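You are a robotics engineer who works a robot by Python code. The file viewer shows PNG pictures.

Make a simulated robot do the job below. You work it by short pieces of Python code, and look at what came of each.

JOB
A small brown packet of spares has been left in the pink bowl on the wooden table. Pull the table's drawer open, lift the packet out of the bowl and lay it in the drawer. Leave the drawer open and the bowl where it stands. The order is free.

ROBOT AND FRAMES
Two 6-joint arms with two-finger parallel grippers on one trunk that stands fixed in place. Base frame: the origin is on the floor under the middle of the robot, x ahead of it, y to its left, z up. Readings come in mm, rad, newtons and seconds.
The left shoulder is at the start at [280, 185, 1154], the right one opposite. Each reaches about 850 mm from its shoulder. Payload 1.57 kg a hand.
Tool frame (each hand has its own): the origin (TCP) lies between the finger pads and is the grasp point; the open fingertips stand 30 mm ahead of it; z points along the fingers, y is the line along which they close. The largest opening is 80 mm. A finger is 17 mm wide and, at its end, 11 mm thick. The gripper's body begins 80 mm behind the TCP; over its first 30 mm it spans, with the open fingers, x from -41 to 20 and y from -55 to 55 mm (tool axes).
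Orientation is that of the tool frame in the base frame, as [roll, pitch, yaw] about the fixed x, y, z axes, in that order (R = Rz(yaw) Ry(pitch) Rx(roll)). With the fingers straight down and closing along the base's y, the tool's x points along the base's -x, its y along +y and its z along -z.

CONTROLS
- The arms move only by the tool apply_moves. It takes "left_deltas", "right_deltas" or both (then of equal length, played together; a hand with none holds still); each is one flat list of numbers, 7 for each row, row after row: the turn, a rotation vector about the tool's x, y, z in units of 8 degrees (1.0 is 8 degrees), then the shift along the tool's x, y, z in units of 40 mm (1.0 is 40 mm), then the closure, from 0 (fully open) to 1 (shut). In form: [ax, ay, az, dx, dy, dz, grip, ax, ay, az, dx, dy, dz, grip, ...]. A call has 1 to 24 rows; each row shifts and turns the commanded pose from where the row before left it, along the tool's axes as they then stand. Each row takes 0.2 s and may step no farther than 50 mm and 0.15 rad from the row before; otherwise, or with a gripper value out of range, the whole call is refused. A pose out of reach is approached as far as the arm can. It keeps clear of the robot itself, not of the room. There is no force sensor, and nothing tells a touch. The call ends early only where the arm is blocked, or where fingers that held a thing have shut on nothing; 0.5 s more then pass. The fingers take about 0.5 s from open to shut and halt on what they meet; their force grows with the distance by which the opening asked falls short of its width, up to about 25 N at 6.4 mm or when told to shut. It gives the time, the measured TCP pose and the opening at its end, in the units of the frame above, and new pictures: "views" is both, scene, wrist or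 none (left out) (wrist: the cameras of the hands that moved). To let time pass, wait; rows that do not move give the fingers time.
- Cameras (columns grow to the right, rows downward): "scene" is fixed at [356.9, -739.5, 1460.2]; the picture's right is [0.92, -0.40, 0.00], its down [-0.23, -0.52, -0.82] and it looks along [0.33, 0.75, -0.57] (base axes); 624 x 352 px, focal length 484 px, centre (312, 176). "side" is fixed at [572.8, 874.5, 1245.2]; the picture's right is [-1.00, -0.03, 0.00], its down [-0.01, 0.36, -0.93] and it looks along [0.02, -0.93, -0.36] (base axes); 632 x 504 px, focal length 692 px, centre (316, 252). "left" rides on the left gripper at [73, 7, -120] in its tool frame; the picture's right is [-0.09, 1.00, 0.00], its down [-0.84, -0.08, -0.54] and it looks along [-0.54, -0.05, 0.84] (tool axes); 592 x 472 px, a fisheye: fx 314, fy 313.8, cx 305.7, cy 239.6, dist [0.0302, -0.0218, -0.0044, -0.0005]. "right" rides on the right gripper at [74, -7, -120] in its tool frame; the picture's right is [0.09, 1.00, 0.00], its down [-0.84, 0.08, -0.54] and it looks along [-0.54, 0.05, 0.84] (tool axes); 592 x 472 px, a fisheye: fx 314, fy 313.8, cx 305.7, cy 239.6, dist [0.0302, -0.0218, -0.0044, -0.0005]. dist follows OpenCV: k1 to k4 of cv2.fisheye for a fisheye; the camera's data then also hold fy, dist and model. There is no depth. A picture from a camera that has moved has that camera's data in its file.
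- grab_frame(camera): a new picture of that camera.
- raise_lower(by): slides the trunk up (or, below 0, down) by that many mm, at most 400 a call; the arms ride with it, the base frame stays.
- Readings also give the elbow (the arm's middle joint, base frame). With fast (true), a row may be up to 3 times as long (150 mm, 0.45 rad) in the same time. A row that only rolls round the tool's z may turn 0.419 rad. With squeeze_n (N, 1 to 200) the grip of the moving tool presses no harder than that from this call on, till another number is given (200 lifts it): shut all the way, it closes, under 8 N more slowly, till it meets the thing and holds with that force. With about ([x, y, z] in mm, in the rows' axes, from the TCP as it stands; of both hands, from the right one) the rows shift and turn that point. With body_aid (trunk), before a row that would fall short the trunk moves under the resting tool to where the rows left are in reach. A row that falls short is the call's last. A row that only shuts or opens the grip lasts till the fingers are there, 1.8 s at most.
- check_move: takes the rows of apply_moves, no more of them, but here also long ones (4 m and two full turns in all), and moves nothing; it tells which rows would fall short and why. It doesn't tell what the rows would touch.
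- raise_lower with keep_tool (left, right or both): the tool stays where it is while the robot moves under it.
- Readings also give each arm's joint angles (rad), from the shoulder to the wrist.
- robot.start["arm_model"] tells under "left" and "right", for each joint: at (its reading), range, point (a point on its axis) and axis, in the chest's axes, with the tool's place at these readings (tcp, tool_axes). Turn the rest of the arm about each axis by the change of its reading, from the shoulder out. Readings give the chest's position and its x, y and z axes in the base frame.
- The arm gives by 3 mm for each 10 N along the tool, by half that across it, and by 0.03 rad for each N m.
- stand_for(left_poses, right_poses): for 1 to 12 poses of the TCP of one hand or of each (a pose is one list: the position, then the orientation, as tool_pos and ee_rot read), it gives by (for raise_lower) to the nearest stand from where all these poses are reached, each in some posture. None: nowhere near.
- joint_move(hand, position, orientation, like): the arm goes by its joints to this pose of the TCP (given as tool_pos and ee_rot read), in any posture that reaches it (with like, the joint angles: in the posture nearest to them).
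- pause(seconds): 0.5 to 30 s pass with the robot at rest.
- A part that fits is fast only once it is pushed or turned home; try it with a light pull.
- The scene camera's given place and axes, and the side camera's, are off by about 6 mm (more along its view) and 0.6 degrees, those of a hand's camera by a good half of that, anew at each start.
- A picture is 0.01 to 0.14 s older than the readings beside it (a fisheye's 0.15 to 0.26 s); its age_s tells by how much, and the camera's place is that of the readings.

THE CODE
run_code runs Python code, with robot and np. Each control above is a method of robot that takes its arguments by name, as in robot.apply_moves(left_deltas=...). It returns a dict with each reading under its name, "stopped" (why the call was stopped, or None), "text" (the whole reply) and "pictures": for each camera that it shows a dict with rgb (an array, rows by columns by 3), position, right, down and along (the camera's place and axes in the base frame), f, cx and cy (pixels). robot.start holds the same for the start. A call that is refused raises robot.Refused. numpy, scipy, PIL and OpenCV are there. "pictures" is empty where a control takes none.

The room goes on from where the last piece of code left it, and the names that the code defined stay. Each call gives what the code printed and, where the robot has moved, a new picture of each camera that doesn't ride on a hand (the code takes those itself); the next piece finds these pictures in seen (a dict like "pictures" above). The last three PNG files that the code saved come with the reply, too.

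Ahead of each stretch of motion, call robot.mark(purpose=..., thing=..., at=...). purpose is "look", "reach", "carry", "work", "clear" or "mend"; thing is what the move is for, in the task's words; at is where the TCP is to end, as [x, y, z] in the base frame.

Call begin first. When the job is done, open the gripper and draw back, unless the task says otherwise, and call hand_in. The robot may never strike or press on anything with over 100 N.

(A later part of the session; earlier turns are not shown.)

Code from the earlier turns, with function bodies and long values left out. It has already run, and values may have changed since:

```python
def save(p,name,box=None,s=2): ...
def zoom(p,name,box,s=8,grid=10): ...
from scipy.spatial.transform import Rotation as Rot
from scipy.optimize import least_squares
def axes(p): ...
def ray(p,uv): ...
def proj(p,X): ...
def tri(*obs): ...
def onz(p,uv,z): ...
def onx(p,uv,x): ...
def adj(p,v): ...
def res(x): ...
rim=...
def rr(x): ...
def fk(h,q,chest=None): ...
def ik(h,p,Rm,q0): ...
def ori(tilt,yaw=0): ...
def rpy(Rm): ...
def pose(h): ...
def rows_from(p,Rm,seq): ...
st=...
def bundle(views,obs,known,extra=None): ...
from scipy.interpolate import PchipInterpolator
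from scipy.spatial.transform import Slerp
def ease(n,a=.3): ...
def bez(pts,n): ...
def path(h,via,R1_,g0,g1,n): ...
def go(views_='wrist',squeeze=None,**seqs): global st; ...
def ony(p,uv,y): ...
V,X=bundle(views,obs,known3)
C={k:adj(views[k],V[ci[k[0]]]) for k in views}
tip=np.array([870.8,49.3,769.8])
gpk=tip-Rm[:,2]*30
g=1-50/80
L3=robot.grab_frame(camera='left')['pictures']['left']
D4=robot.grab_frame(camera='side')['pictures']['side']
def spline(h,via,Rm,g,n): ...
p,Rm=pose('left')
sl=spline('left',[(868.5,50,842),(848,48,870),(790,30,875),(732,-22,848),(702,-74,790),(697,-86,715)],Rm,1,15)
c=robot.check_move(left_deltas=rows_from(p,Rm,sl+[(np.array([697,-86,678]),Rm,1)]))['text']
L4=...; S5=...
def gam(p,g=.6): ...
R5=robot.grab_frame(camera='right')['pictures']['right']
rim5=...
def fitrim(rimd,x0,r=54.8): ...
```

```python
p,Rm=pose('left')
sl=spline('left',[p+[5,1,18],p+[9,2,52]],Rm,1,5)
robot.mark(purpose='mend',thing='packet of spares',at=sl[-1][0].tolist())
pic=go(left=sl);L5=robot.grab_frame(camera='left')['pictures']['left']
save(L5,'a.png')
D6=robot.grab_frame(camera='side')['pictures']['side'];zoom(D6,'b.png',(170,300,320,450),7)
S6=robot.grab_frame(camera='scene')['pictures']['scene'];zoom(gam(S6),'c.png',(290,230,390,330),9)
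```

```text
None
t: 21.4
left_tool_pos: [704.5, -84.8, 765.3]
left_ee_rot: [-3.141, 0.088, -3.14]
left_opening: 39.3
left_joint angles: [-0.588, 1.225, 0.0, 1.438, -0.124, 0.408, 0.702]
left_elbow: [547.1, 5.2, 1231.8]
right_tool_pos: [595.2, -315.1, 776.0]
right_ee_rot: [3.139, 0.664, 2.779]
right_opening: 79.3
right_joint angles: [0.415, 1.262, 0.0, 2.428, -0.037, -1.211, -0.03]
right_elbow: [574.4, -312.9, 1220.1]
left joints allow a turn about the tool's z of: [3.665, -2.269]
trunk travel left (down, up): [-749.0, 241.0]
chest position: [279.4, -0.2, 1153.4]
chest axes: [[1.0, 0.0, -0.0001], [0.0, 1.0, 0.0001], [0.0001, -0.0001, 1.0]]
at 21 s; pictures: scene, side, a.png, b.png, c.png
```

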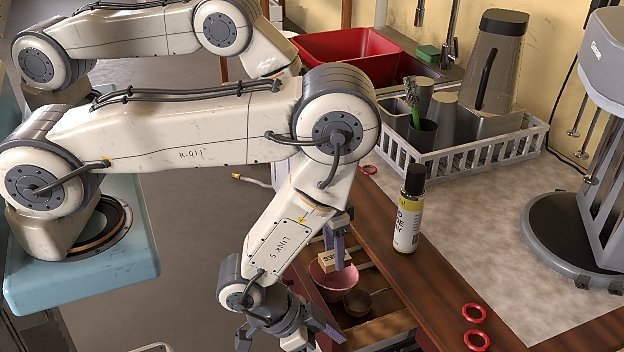

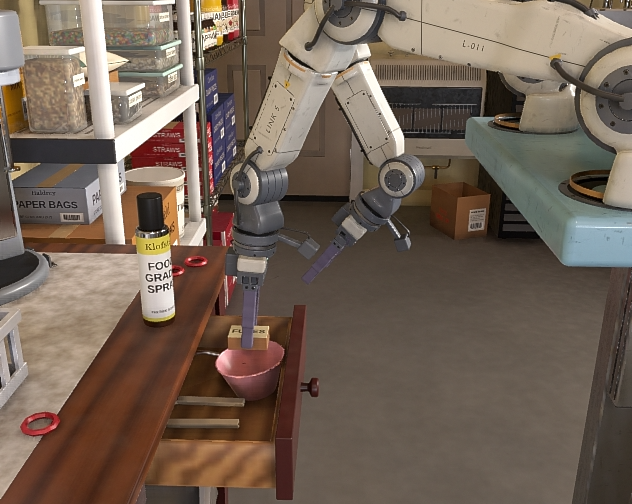

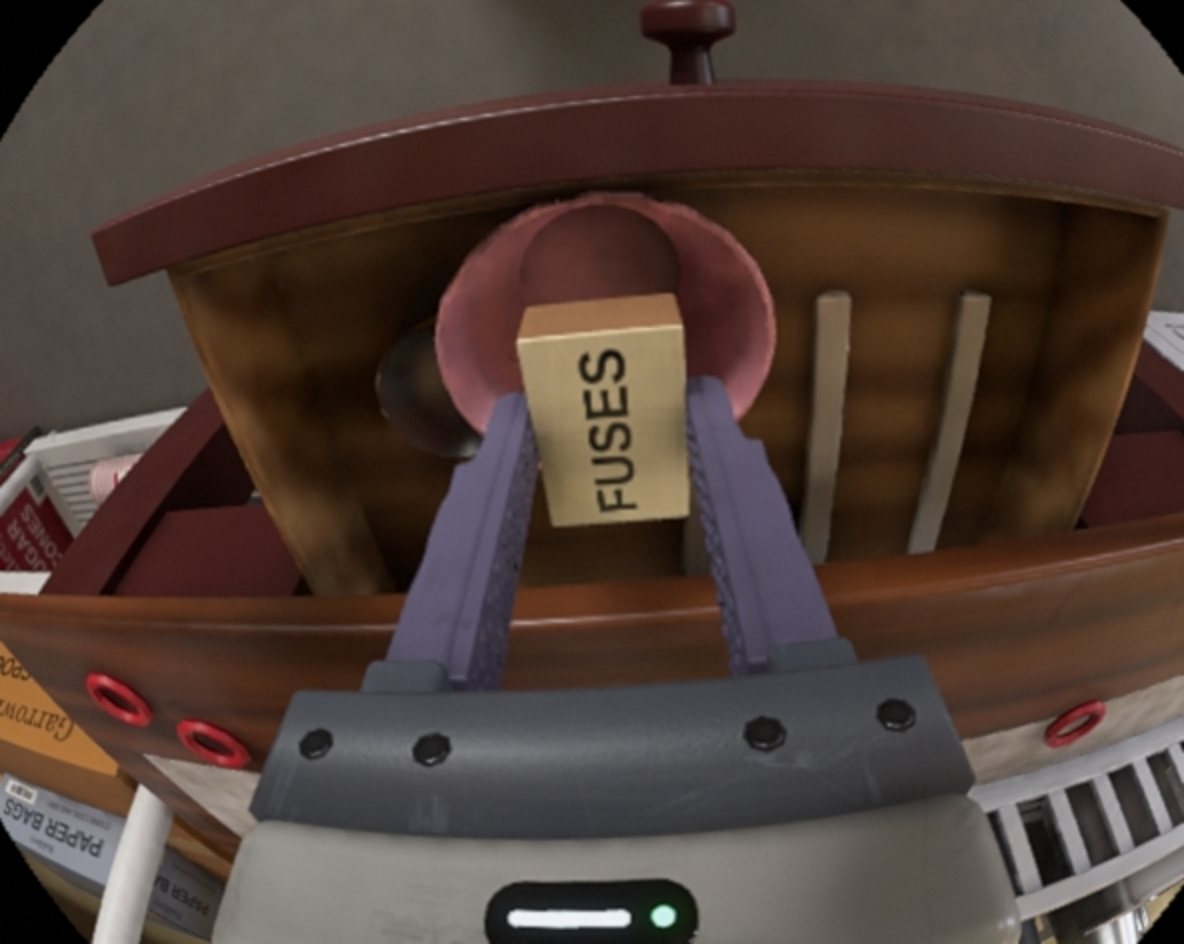

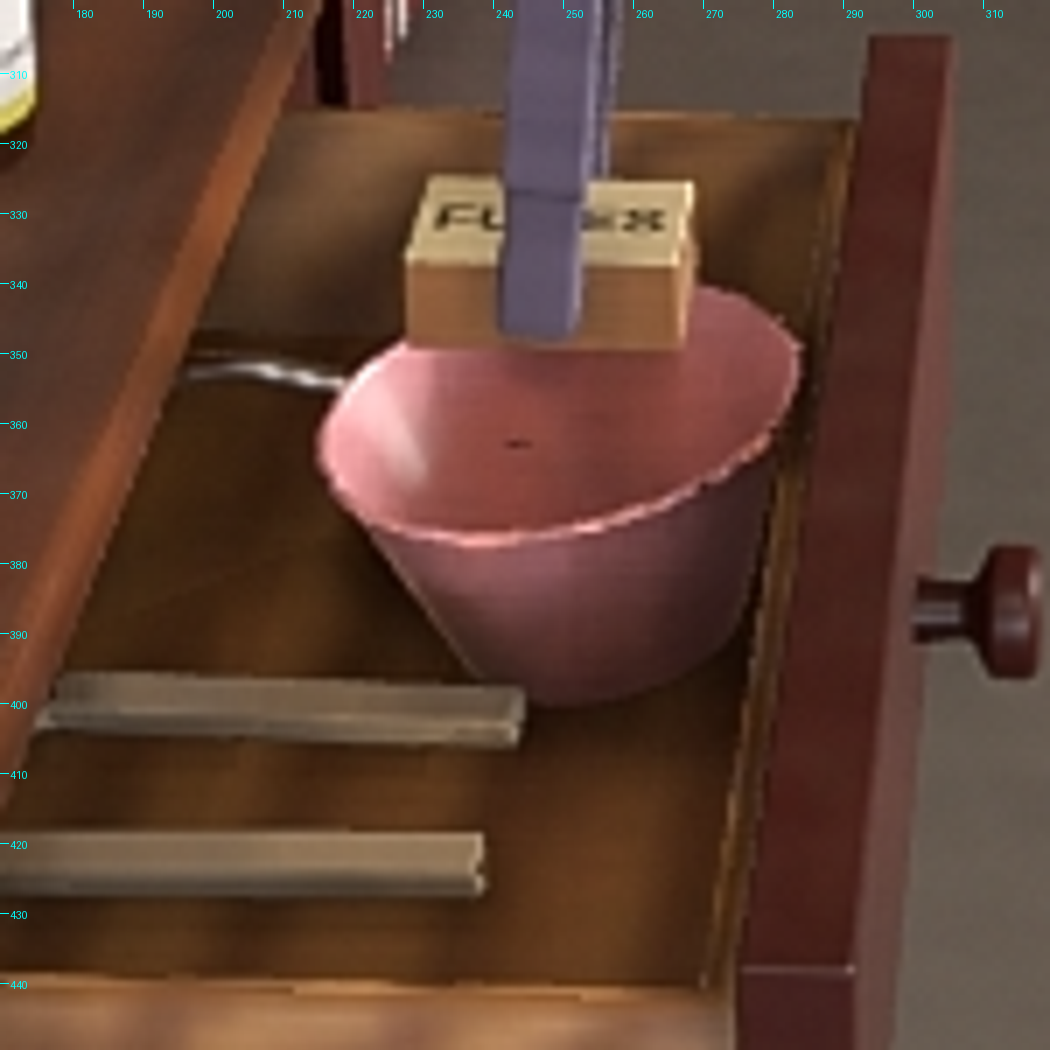

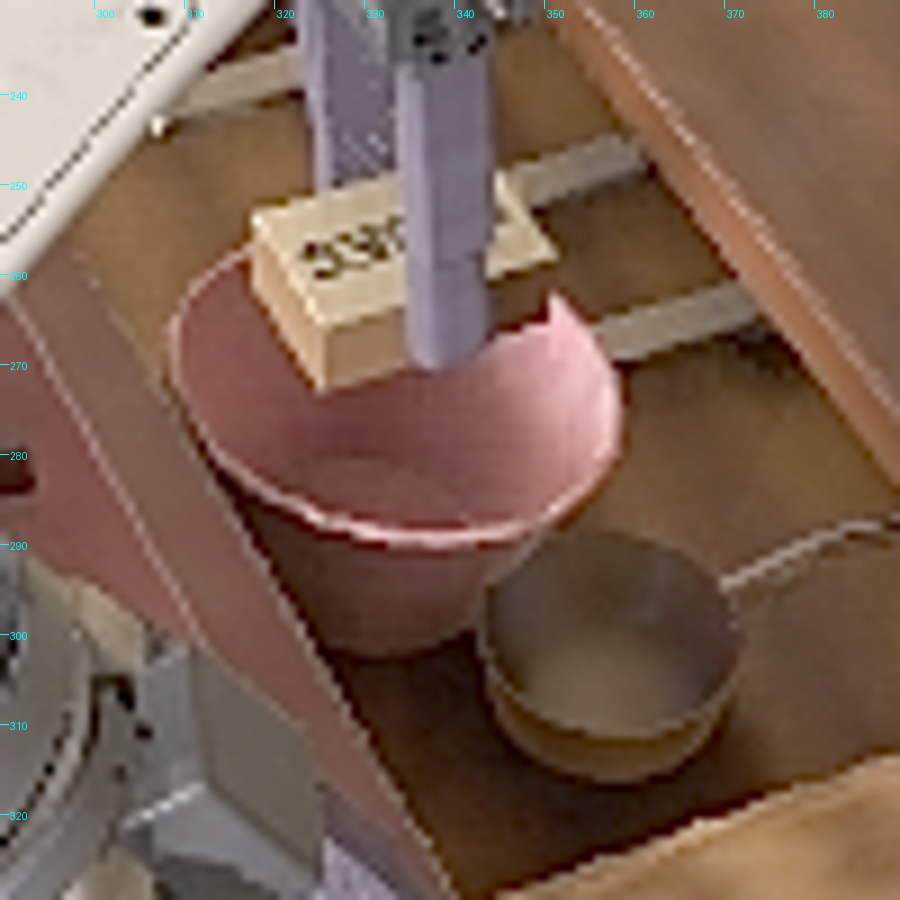

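```python
C['L5']=adj(L5,V[2])
p,Rm=pose('left')
print('top --',tri((C['L5'],(258,169.5)),(C['D'],(268.5,325.6)),(C['S'],(325.6,264.8))))
print('top -+',tri((C['L5'],(341,161.7)),(C['D'],(267.3,337.2)),(C['S'],(317.3,253.2))))
print('top ++',tri((C['L5'],(344.2,257.3)),(C['D'],(227.3,336.6))))
print('top +-',tri((C['L5'],(275.5,262.7)),(C['D'],(230.8,324.6)),(C['S'],(351.5,258))))
print('bot --',tri((C['L5'],(262,153)),(C['S'],(325.3,273.2))))
print('bot -+',tri((C['L5'],(336.5,146.3)),(C['D'],(267.3,349.6)),(C['S'],(317.5,261.2))))
for c,uvs in [('L5',[(407.5,146),(425,146),(480.5,145.5),(495,147),(405.5,175),(424,175),(477,175),(492,175)]),('L4',[(429.5,183.5),(448.5,183),(509,180.5),(524,181.5)])]:
    for uv in uvs:print(c,onz(C[c],uv,646.5))
print('inner wall',onz(C['L5'],(450,93),703.3),onz(C['L5'],(520,100),703.3),onz(C['D'],(269.5,438),703.3))
print('floor edge',ony(C['L5'],(526,160),124),ony(C['L4'],(556,200),124),ony(C['L5'],(150,190),-226),ony(C['L4'],(122,200),-226))
zoom(gam(L5),'a.png',(200,70,592,300),4,20)
```

```text
top -- (array([ 677.845, -104.413,  748.471]), [[1.2, 0.0], [-0.2, -0.4], [-0.1, 0.3]])
top -+ (array([676.663, -65.563, 748.14 ]), [[-0.4, -2.1], [-0.7, -0.2], [-0.1, -0.1]])
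top ++ (array([737.077, -65.09 , 747.916]), [[0.1, -0.6], [-0.2, -0.2]])
top +- (array([ 737.535, -105.636,  747.51 ]), [[-0.4, -0.6], [-0.1, 0.0], [0.1, -0.2]])
bot -- (array([ 677.857, -105.556,  726.206]), [[0.0, -0.4], [0.1, -0.1]])
bot -+ (array([677.161, -66.213, 725.864]), [[-1.6, -1.8], [-0.7, 0.1], [-0.1, -0.4]])
L5 [711.476   0.    646.5  ]
L5 [711.898  15.563 646.5  ]
L5 [711.667  69.44  646.5  ]
L5 [712.864  85.399 646.5  ]
L5 [738.383  -0.047 646.5  ]
L5 [739.216  17.203 646.5  ]
L5 [740.973  71.172 646.5  ]
L5 [741.282  88.13  646.5  ]
L4 [711.538   0.981 646.5  ]
L4 [711.832  15.884 646.5  ]
L4 [711.31   69.168 646.5  ]
L4 [712.419  84.816 646.5  ]
inner wall [654.436   7.62  703.3  ] [655.33   61.761 703.3  ] [654.834 125.723 703.3  ]
floor edge [724.357 124.    648.609] [727.815 124.    651.405] [ 726.036 -226.     651.829] [ 700.315 -226.     646.448]
at 21 s; pictures: a.png
```

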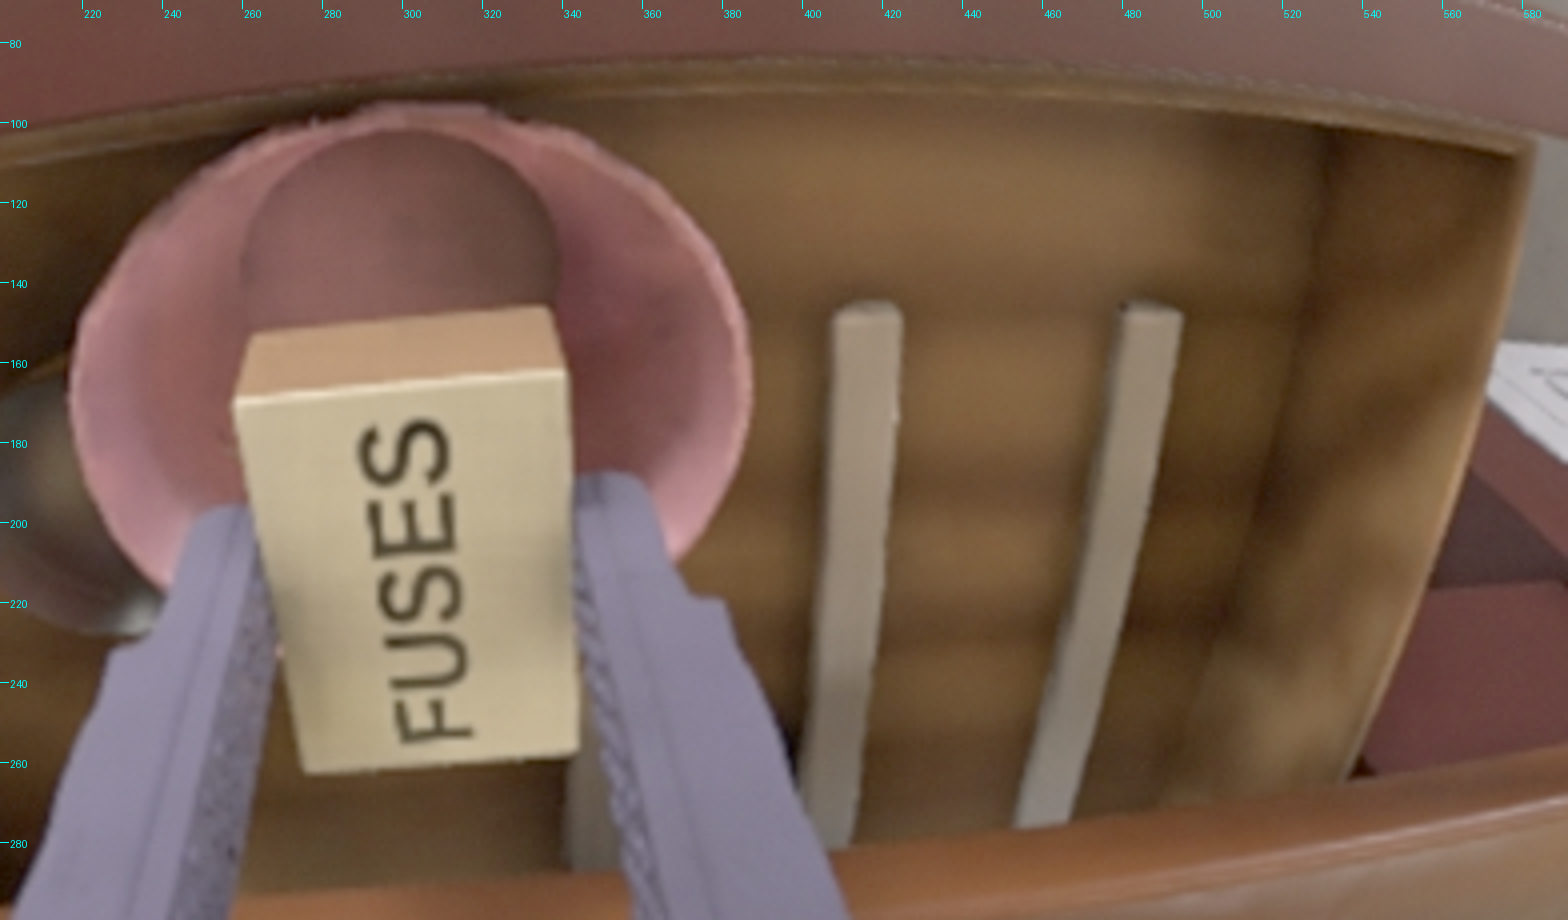

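```python
tg=np.array([692.5,43.3,679.5])
sl=spline('left',[(703,-20,767),(698,28,757),(694,43,725),tg],Rm,1,10)
q=np.array(st['left_joint angles'])
for a,B,g in sl:
    q,e=ik('left',a,B,q);print(a,q,e)
c=robot.check_move(left_deltas=rows_from(p,Rm,sl))['text'];print(c)
if 'every row' in c:
    robot.mark(purpose='carry',thing='packet of spares',at=tg.tolist())
    pic=go(left=sl);L6=robot.grab_frame(camera='left')['pictures']['left']
    save(L6,'a.png')
    D7=robot.grab_frame(camera='side')['pictures']['side'];zoom(D7,'b.png',(190,320,320,460),7)
    S7=robot.grab_frame(camera='scene')['pictures']['scene'];zoom(gam(S7),'c.png',(290,230,390,330),9)
```

```text
[704.466 -76.137 765.888] [-0.572  1.214 -0.     1.465 -0.124  0.391  0.686] 0.0
[704.253 -60.628 766.574] [-0.544  1.198 -0.     1.51  -0.128  0.361  0.664] 0.0
[703.666 -38.41  766.96 ] [-0.504  1.178 -0.     1.569 -0.134  0.32   0.631] 0.0
[702.612 -12.693 766.739] [-0.455  1.16  -0.     1.63  -0.141  0.275  0.591] 0.0
[699.946  14.862 762.119] [-0.401  1.154 -0.     1.686 -0.154  0.223  0.551] 0.0
[696.891  33.365 751.642] [-0.364  1.172 -0.     1.71  -0.174  0.179  0.535] 0.0
[694.039  42.981 725.677] [-0.345  1.24  -0.     1.685 -0.217  0.137  0.559] 0.0
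[692.998  43.219 704.087] [-0.345  1.301 -0.     1.642 -0.249  0.119  0.592] 0.0
[692.571  43.29  688.445] [-0.345  1.346 -0.     1.605 -0.269  0.111  0.612] 0.0
[692.5  43.3 679.5] [-0.345  1.373 -0.     1.583 -0.277  0.107  0.621] 0.0
every row is in reach
None
t: 24.0
left_tool_pos: [691.7, 44.4, 679.3]
left_ee_rot: [-3.141, 0.088, -3.14]
left_opening: 39.3
left_joint angles: [-0.346, 1.374, 0.0, 1.583, -0.29, 0.106, 0.634]
left_elbow: [587.9, 73.1, 1182.6]
right_tool_pos: [595.2, -315.1, 776.0]
right_ee_rot: [3.139, 0.664, 2.779]
right_opening: 79.3
right_joint angles: [0.415, 1.262, 0.0, 2.428, -0.037, -1.211, -0.03]
right_elbow: [574.4, -312.9, 1220.1]
left joints allow a turn about the tool's z of: [3.665, -2.443]
trunk travel left (down, up): [-749.0, 241.0]
chest position: [279.4, -0.1, 1153.5]
chest axes: [[1.0, 0.0001, -0.0001], [-0.0001, 1.0, 0.0], [0.0001, 0.0, 1.0]]
at 24 s; pictures: scene, side, a.png, b.png, c.png
```

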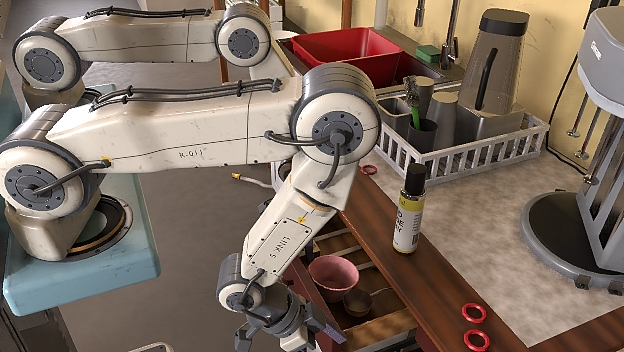

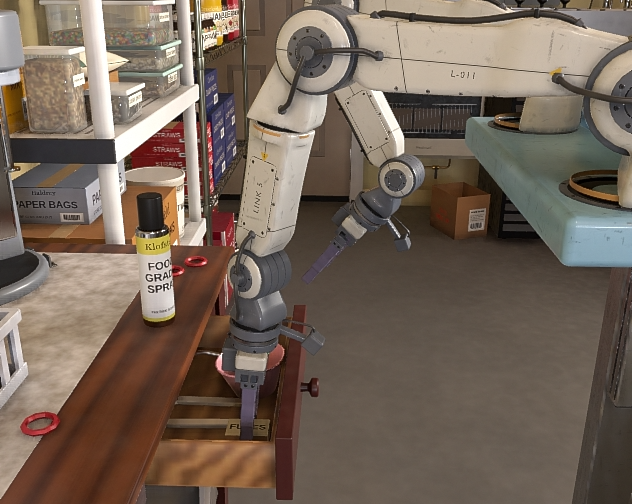

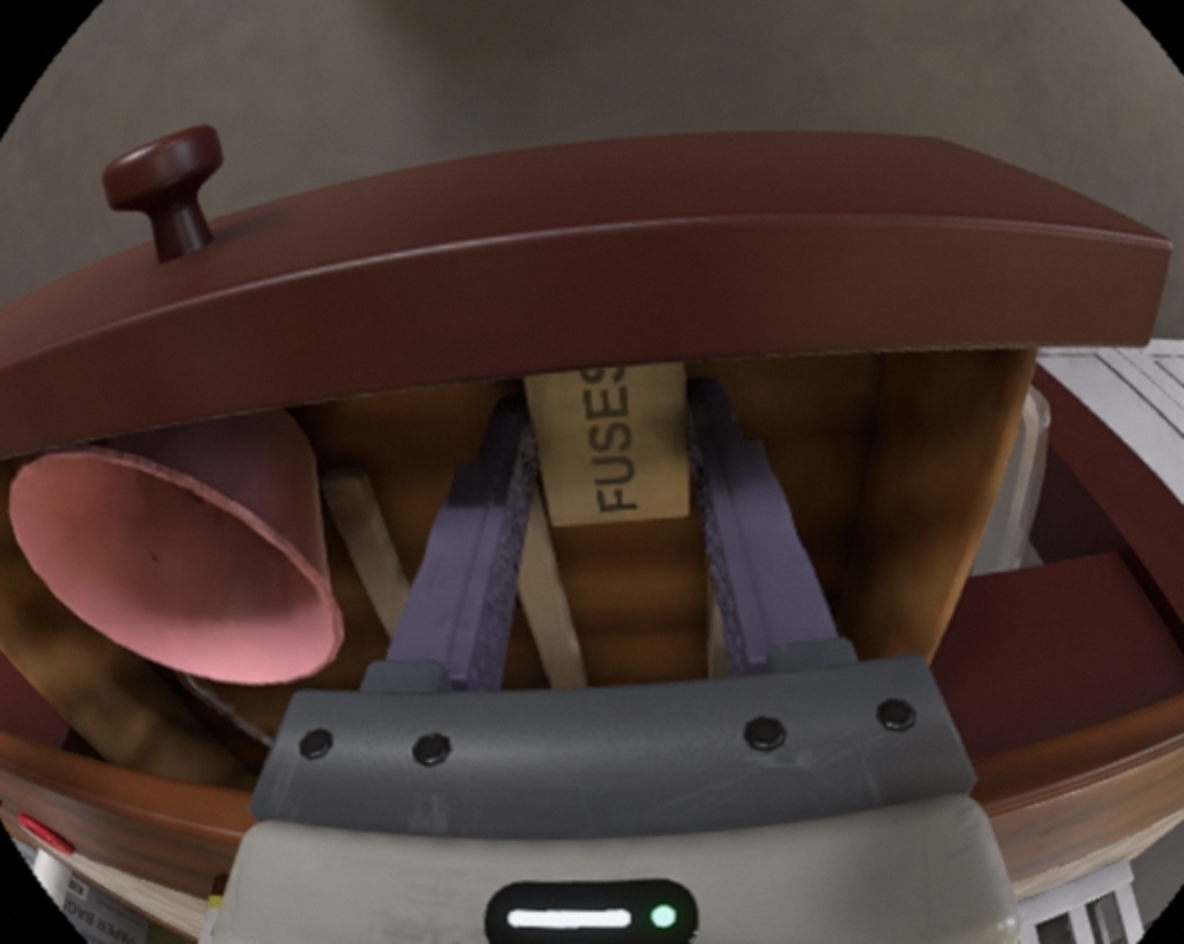

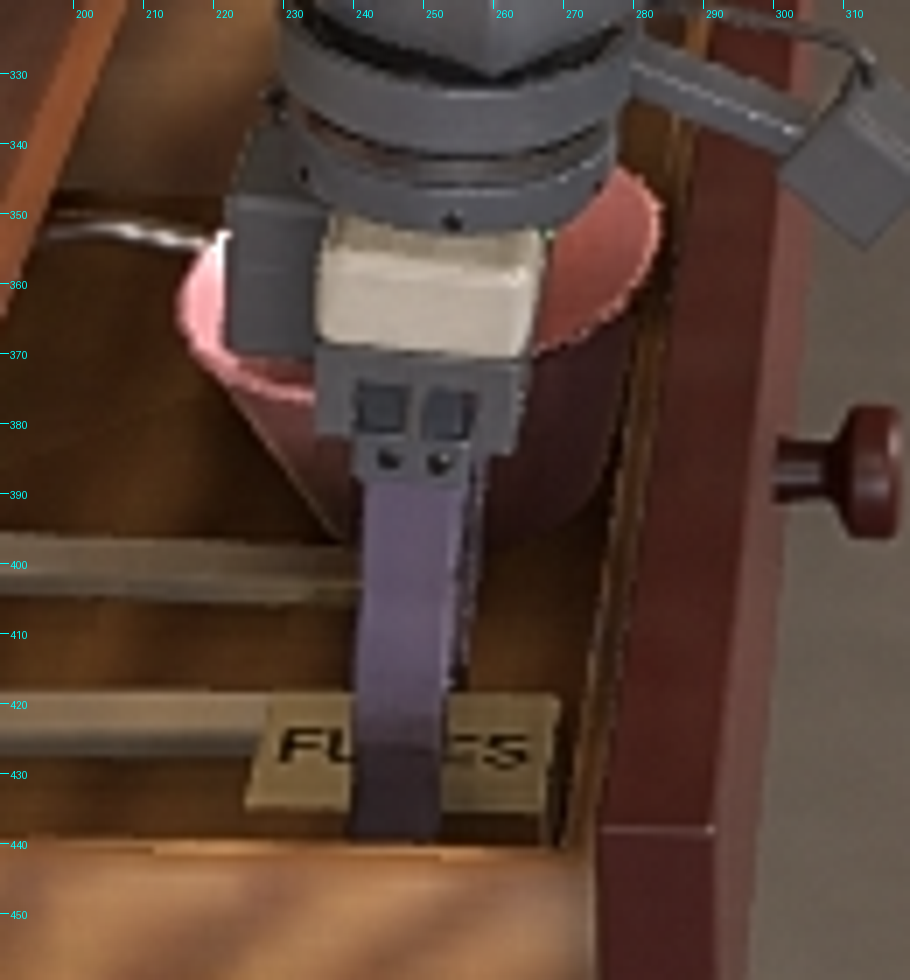

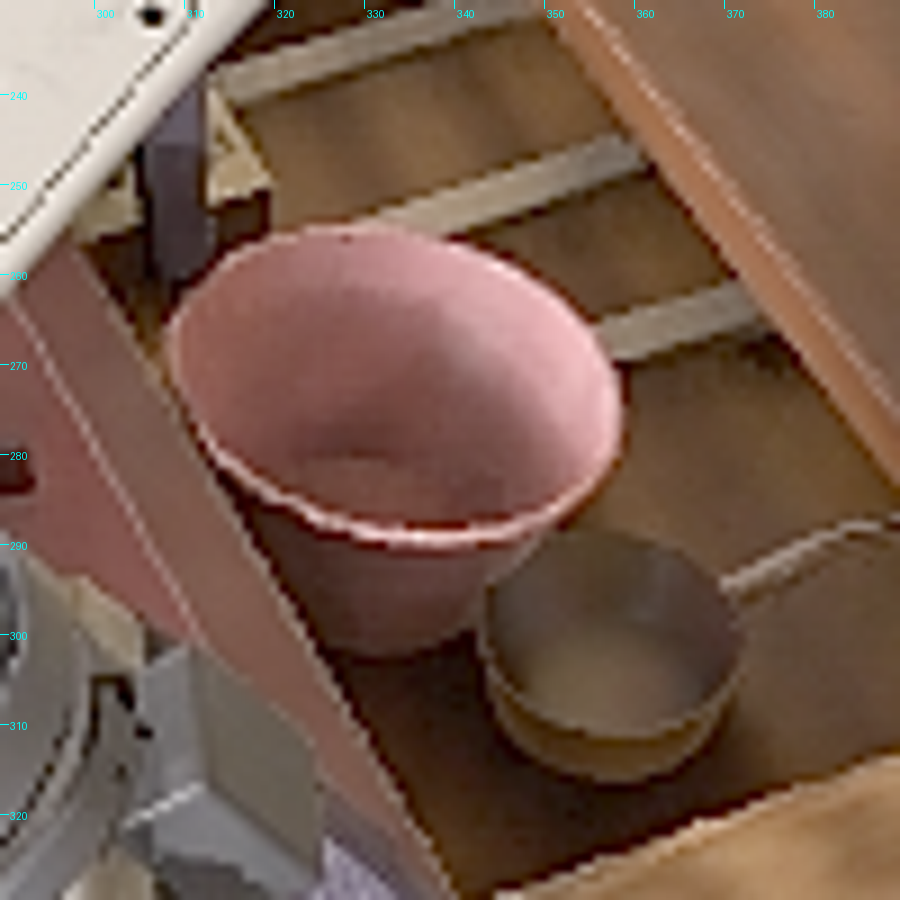

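```python
C['L6']=adj(L6,V[2])
rim6={'S':[(307.8,268),(358.7,276),(336,290.3),(312,259.8),(347,259.5),(313,280.3),(328,254.3),(352,286.5)],
'D':[(214.7,363),(284,352),(238,377.8),(226,348.5),(275,365.8),(222,373.7),(275,341.5),(260,373.6)],
'L5':[(216.6,167),(387.3,166),(305,95),(240,120),(365,119),(375,201),(229,204)],
'L6':[(5,248),(172,315),(128,342),(40,223),(50,311),(100,241),(140,268),(20,286)]}
bc,bn=fitrim(rim6,[705,-85,700,0.01,.1])
al=np.radians(21.5)
u=np.array([0,1.,0]);u-=bn*(u@bn);u/=np.linalg.norm(u)
m=u*np.cos(al)-bn*np.sin(al);w=-bn*np.cos(al)-u*np.sin(al)
z=Rot.from_rotvec(-m*np.radians(6)).apply(w)
Rg=np.array([np.cross(m,z),m,z]).T
pg=bc+53.8*u+w*12-z*20
print(Rg,pg)
ax=np.cross(bn,[0,0,1]);Q=Rot.from_rotvec(ax/np.linalg.norm(ax)*np.arcsin(np.linalg.norm(ax))).as_matrix()
bc0=np.array([869.3,49.7,803.]);Rpl=Q@Rg;ppl=bc0+Q@(pg-bc);print(Rpl,ppl)
p,Rm=pose('left');g=1-52/80
pre=pg-z*38
s1=spline('left',[p+[0,0,35],p+[4,-18,60],pre],Rm,g,8)
sp=Slerp([0,1],Rot.from_matrix([Rm,Rg]))
fr=[0,0,.08,.28,.52,.75,.92,1]
s1=[(p,Rm,g)]+[(a,sp(f).as_matrix(),g+f*(.55-g)) for (a,_,_),f in zip(s1,fr)]
q=np.array(st['left_joint angles'])
for a,B,gg in s1+[(pg,Rg,.55),(pg+[10,0,130],Rpl,1),(ppl,Rpl,1)]:
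    q,e=ik('left',a,B,q);h=40*(1-gg)+11;print(a,q,e,'tips',a+B@[0,-h,30],a+B@[0,h,30])
print(robot.check_move(left_deltas=rows_from(p,Rm,s1+[(pg,Rg,.55),(pg+[10,0,130],Rpl,.55),(ppl+[0,0,30],Rpl,.55),(ppl,Rpl,.55)]))['text'])
```

```text
centre [706.979 -85.677 699.839] n [0.128 0.032 0.991] tilt 7.581680008491228 foot [699.427 -87.568 641.355] [ 0.5  0.1  0.6  0.8  0.1  0.2  0.8  0.4  0.1  0.4  0.6  0.5 -0.6 -0.1
  1.3 -0.3  2.8  1.2  0.2  0.8 -1.   0.9  1.7  0.9  2.8  1.  -0.1 -2.6
  0.4  0.6  0.1]
[[-0.999 -0.051 -0.013]
 [-0.041  0.918 -0.394]
 [ 0.032 -0.393 -0.919]] [705.612 -28.779 705.582]
[[-0.994 -0.002  0.105]
 [-0.04   0.93  -0.364]
 [-0.097 -0.367 -0.925]] [867.093 106.387 810.341]
[691.7  44.4 679.3] [-0.343  1.372 -0.     1.587 -0.286  0.104  0.629] 0.0 tips [694.394   7.386 649.438] [694.28   81.386 649.394]
[691.7    44.4   686.343] [-0.343  1.352 -0.     1.605 -0.28   0.106  0.622] 0.0 tips [694.394   7.386 656.481] [694.28   81.386 656.438]
[691.7    44.4   699.111] [-0.343  1.314 -0.     1.637 -0.265  0.112  0.608] 0.0 tips [694.394   7.386 669.249] [694.28   81.386 669.205]
[691.709  44.36  715.308] [-0.326  1.267  0.     1.676  0.049  0.113  0.282] 0.0 tips [694.226   7.042 686.62 ] [693.941  79.721 684.217]
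[693.571  35.812 733.039] [-0.299  1.222 -0.     1.697  0.602  0.161 -0.278] 0.0 tips [695.689  -2.11  707.237] [694.916  66.954 699.325]
[696.68   22.303 739.598] [-0.275  1.219 -0.     1.678  0.902  0.247 -0.578] 0.0 tips [698.388 -16.061 717.154] [696.942  48.145 703.396]
[700.602   6.887 740.259] [-0.258  1.24  -0.     1.635  1.039  0.339 -0.706] 0.0 tips [701.978 -31.64  720.9  ] [699.829  27.485 702.363]
[704.096  -6.286 740.476] [-0.251  1.262 -0.     1.595  1.099  0.409 -0.751] 0.0 tips [705.26  -44.786 723.301] [702.573  10.379 701.766]
[706.116 -13.808 740.505] [-0.251  1.274 -0.     1.571  1.119  0.442 -0.761] 0.0 tips [707.189 -52.255 724.327] [704.247   1.    701.54 ]
[705.612 -28.779 705.582] [-0.283  1.379 -0.     1.471  1.151  0.432 -0.762] 0.0 tips [706.685 -67.226 689.404] [703.743 -13.97  666.617]
[715.612 -28.779 835.582] [-0.309  0.995 -0.     1.778  1.162  0.35  -0.771] 0.0 tips [718.792 -49.942 811.854] [718.749 -29.473 803.791]
[867.093 106.387 810.341] [ 0.006  1.343 -0.     0.987  0.546  0.779 -0.371] 0.0 tips [870.272  85.225 786.613] [870.23  105.694 778.55 ]
every row is in reach
at 24 s; pictures: scene, side
```

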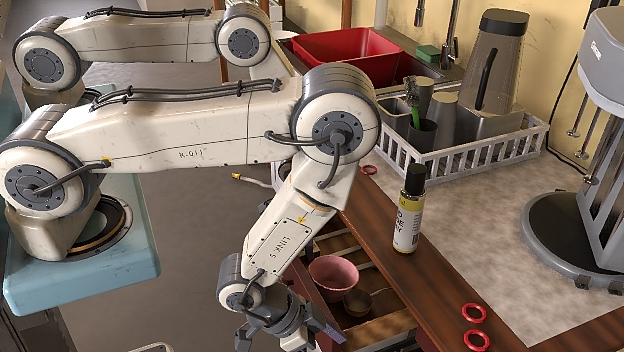

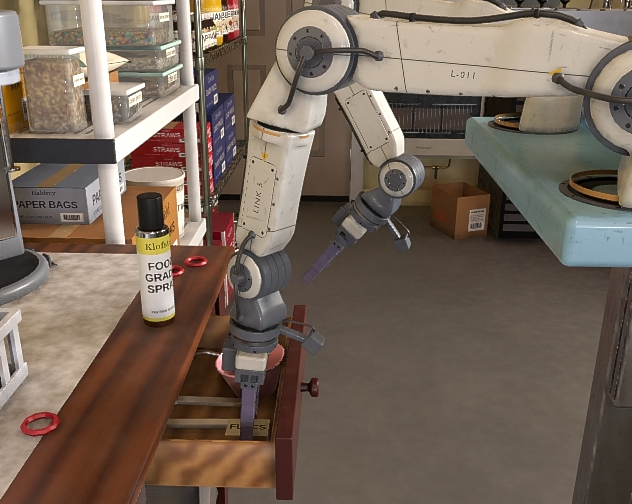

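```python
s1=spline('left',[p+[0,0,35],p+[4,-18,62],pre],Rm,g,10)
fr=[0,0,.02,.09,.18,.31,.5,.72,.9,1]
s1=[(p,Rm,g)]+[(a,sp(f).as_matrix(),g+f*(.55-g)) for (a,_,_),f in zip(s1,fr)]+[(pg-z*d,Rg,.55) for d in (28,15,5,0)]
robot.mark(purpose='mend',thing='pink bowl',at=pg.tolist())
pic=go(left=s1);L7=robot.grab_frame(camera='left')['pictures']['left']
save(L7,'a.png')
D8=robot.grab_frame(camera='side')['pictures']['side'];zoom(D8,'b.png',(190,320,320,460),7)
S8=robot.grab_frame(camera='scene')['pictures']['scene'];zoom(gam(S8),'c.png',(290,230,390,330),9)
print(pg,rpy(Rg))
```

```text
None
t: 27.7
left_tool_pos: [706.1, -29.1, 705.2]
left_ee_rot: [-2.739, -0.029, -3.103]
left_opening: 36.3
left_joint angles: [-0.286, 1.377, 0.0, 1.471, 1.145, 0.429, -0.757]
left_elbow: [597.1, 91.3, 1181.1]
right_tool_pos: [595.2, -315.1, 776.0]
right_ee_rot: [3.139, 0.664, 2.779]
right_opening: 79.3
right_joint angles: [0.415, 1.262, 0.0, 2.428, -0.037, -1.211, -0.03]
right_elbow: [574.4, -312.9, 1220.1]
left joints allow a turn about the tool's z of: [2.269, -3.665]
trunk travel left (down, up): [-749.0, 241.0]
chest position: [279.4, -0.1, 1153.5]
chest axes: [[1.0, 0.0, -0.0001], [0.0, 1.0, 0.0], [0.0001, 0.0, 1.0]]
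[705.612 -28.779 705.582] [-2.7376113703045424, -0.03216859314063325, -3.100151443550567]
at 28 s; pictures: scene, side, a.png, b.png, c.png
```

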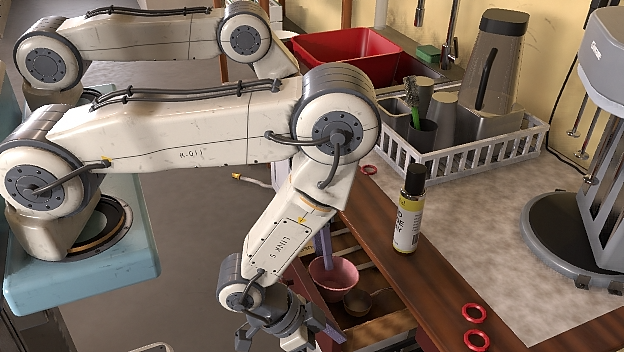

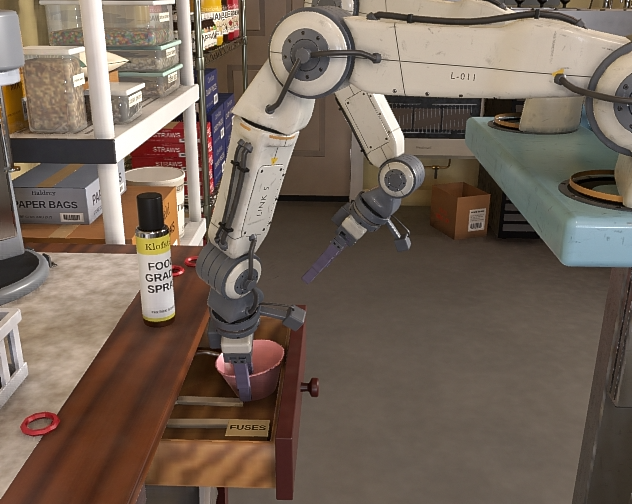

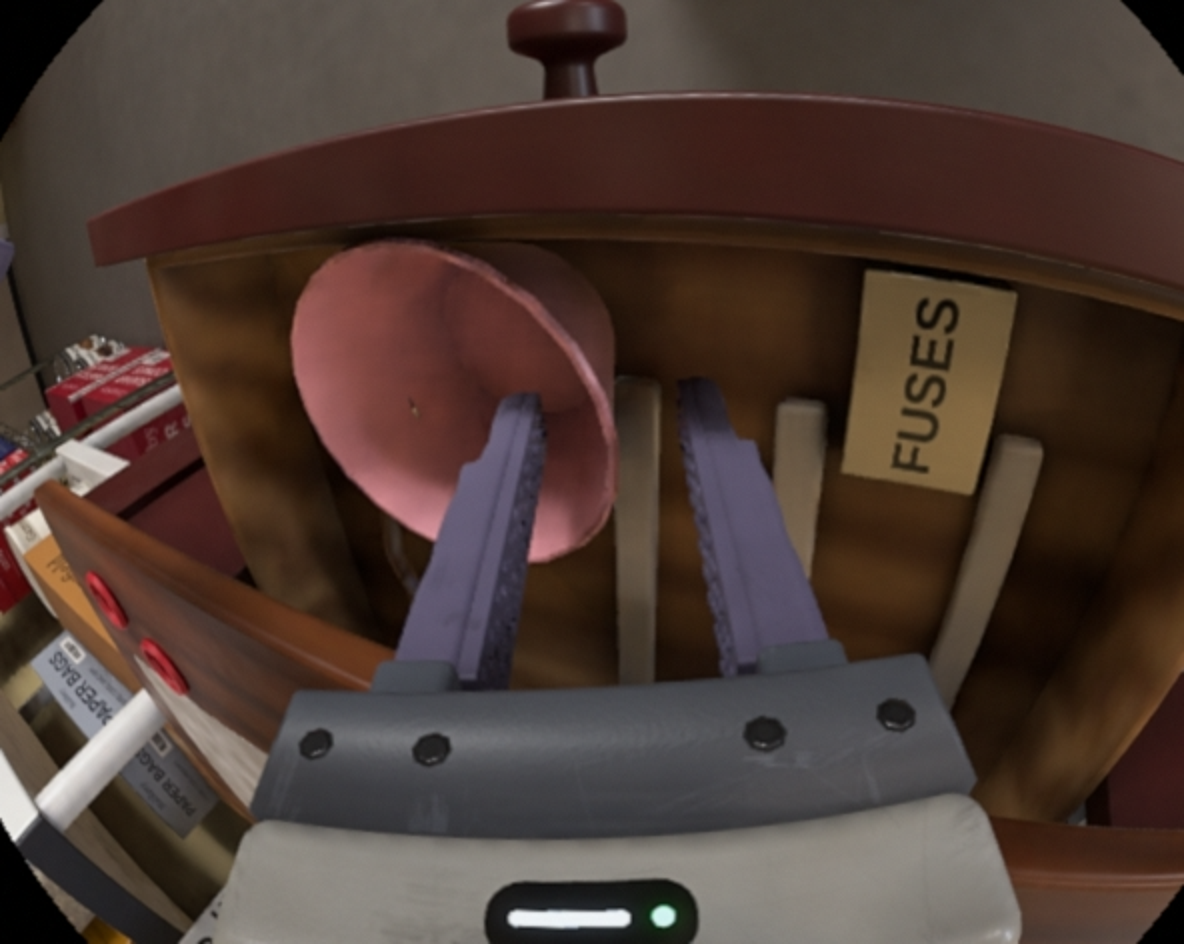

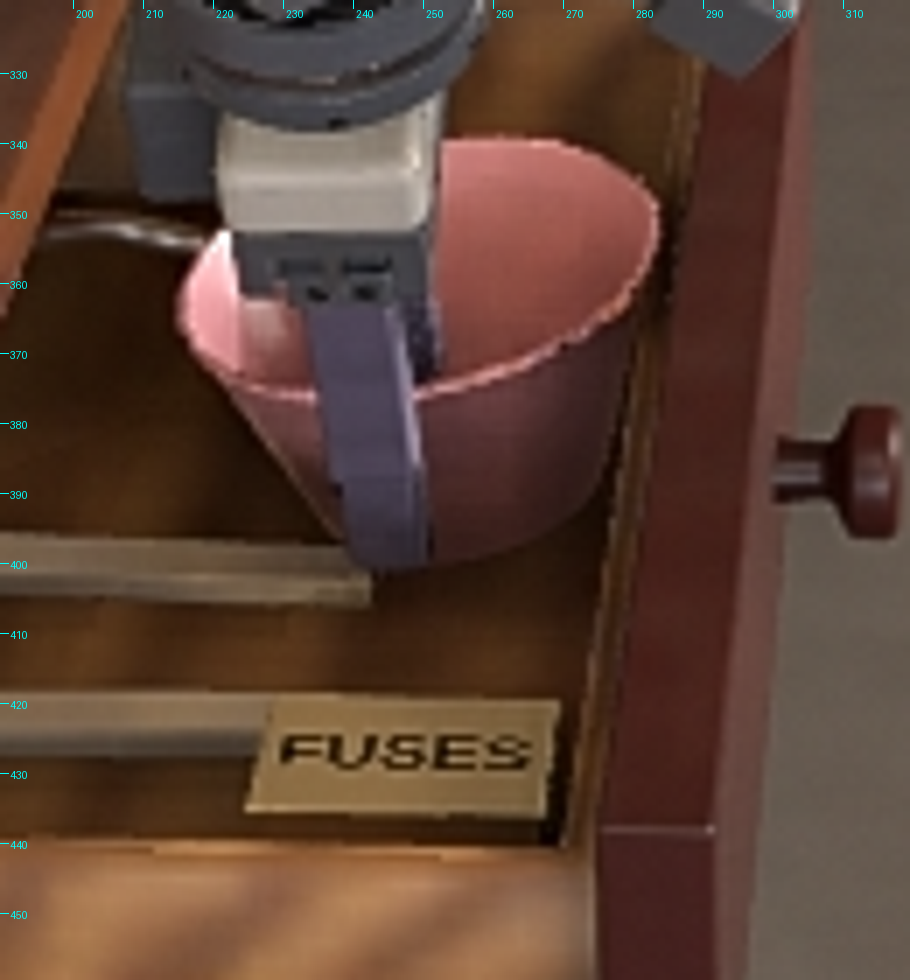

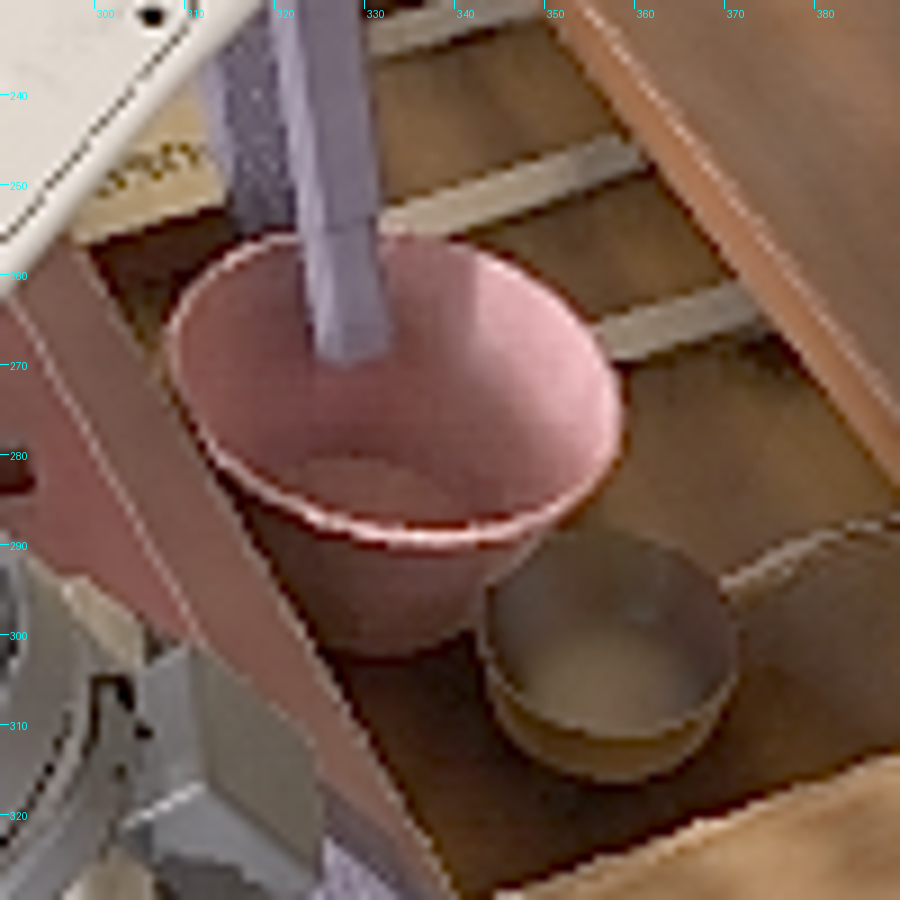

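```python
p,Rm=pose('left')
s2=[(p,Rm,1),(p,Rm,1)]+path('left',[p+[6,4,20],p+[8,12,75]],Q@Rm,1,1,6)
robot.mark(purpose='mend',thing='pink bowl',at=ppl.tolist())
pic=go(left=s2,squeeze=20);L8=robot.grab_frame(camera='left')['pictures']['left']
zoom(gam(L8),'a.png',(120,90,380,310),5)
D9=robot.grab_frame(camera='side')['pictures']['side'];zoom(D9,'b.png',(190,280,320,420),7)
S9=robot.grab_frame(camera='scene')['pictures']['scene'];zoom(gam(S9),'c.png',(290,210,390,330),9)
```

```text
None
t: 30.6
left_tool_pos: [715.3, -17.0, 779.1]
left_ee_rot: [-2.764, 0.094, -3.102]
left_opening: 1.9
left_joint angles: [-0.284, 1.141, 0.0, 1.714, 1.361, 0.335, -1.009]
left_elbow: [581.0, 95.7, 1258.1]
right_tool_pos: [595.2, -315.1, 776.0]
right_ee_rot: [3.139, 0.664, 2.779]
right_opening: 79.3
right_joint angles: [0.415, 1.262, 0.0, 2.428, -0.037, -1.211, -0.03]
right_elbow: [574.4, -312.9, 1220.1]
left joints allow a turn about the tool's z of: [1.92, -4.014]
trunk travel left (down, up): [-749.0, 241.0]
chest position: [279.4, -0.1, 1153.4]
chest axes: [[1.0, 0.0, -0.0001], [0.0, 1.0, 0.0], [0.0001, 0.0, 1.0]]
at 31 s; pictures: scene, side, a.png, b.png, c.png
```

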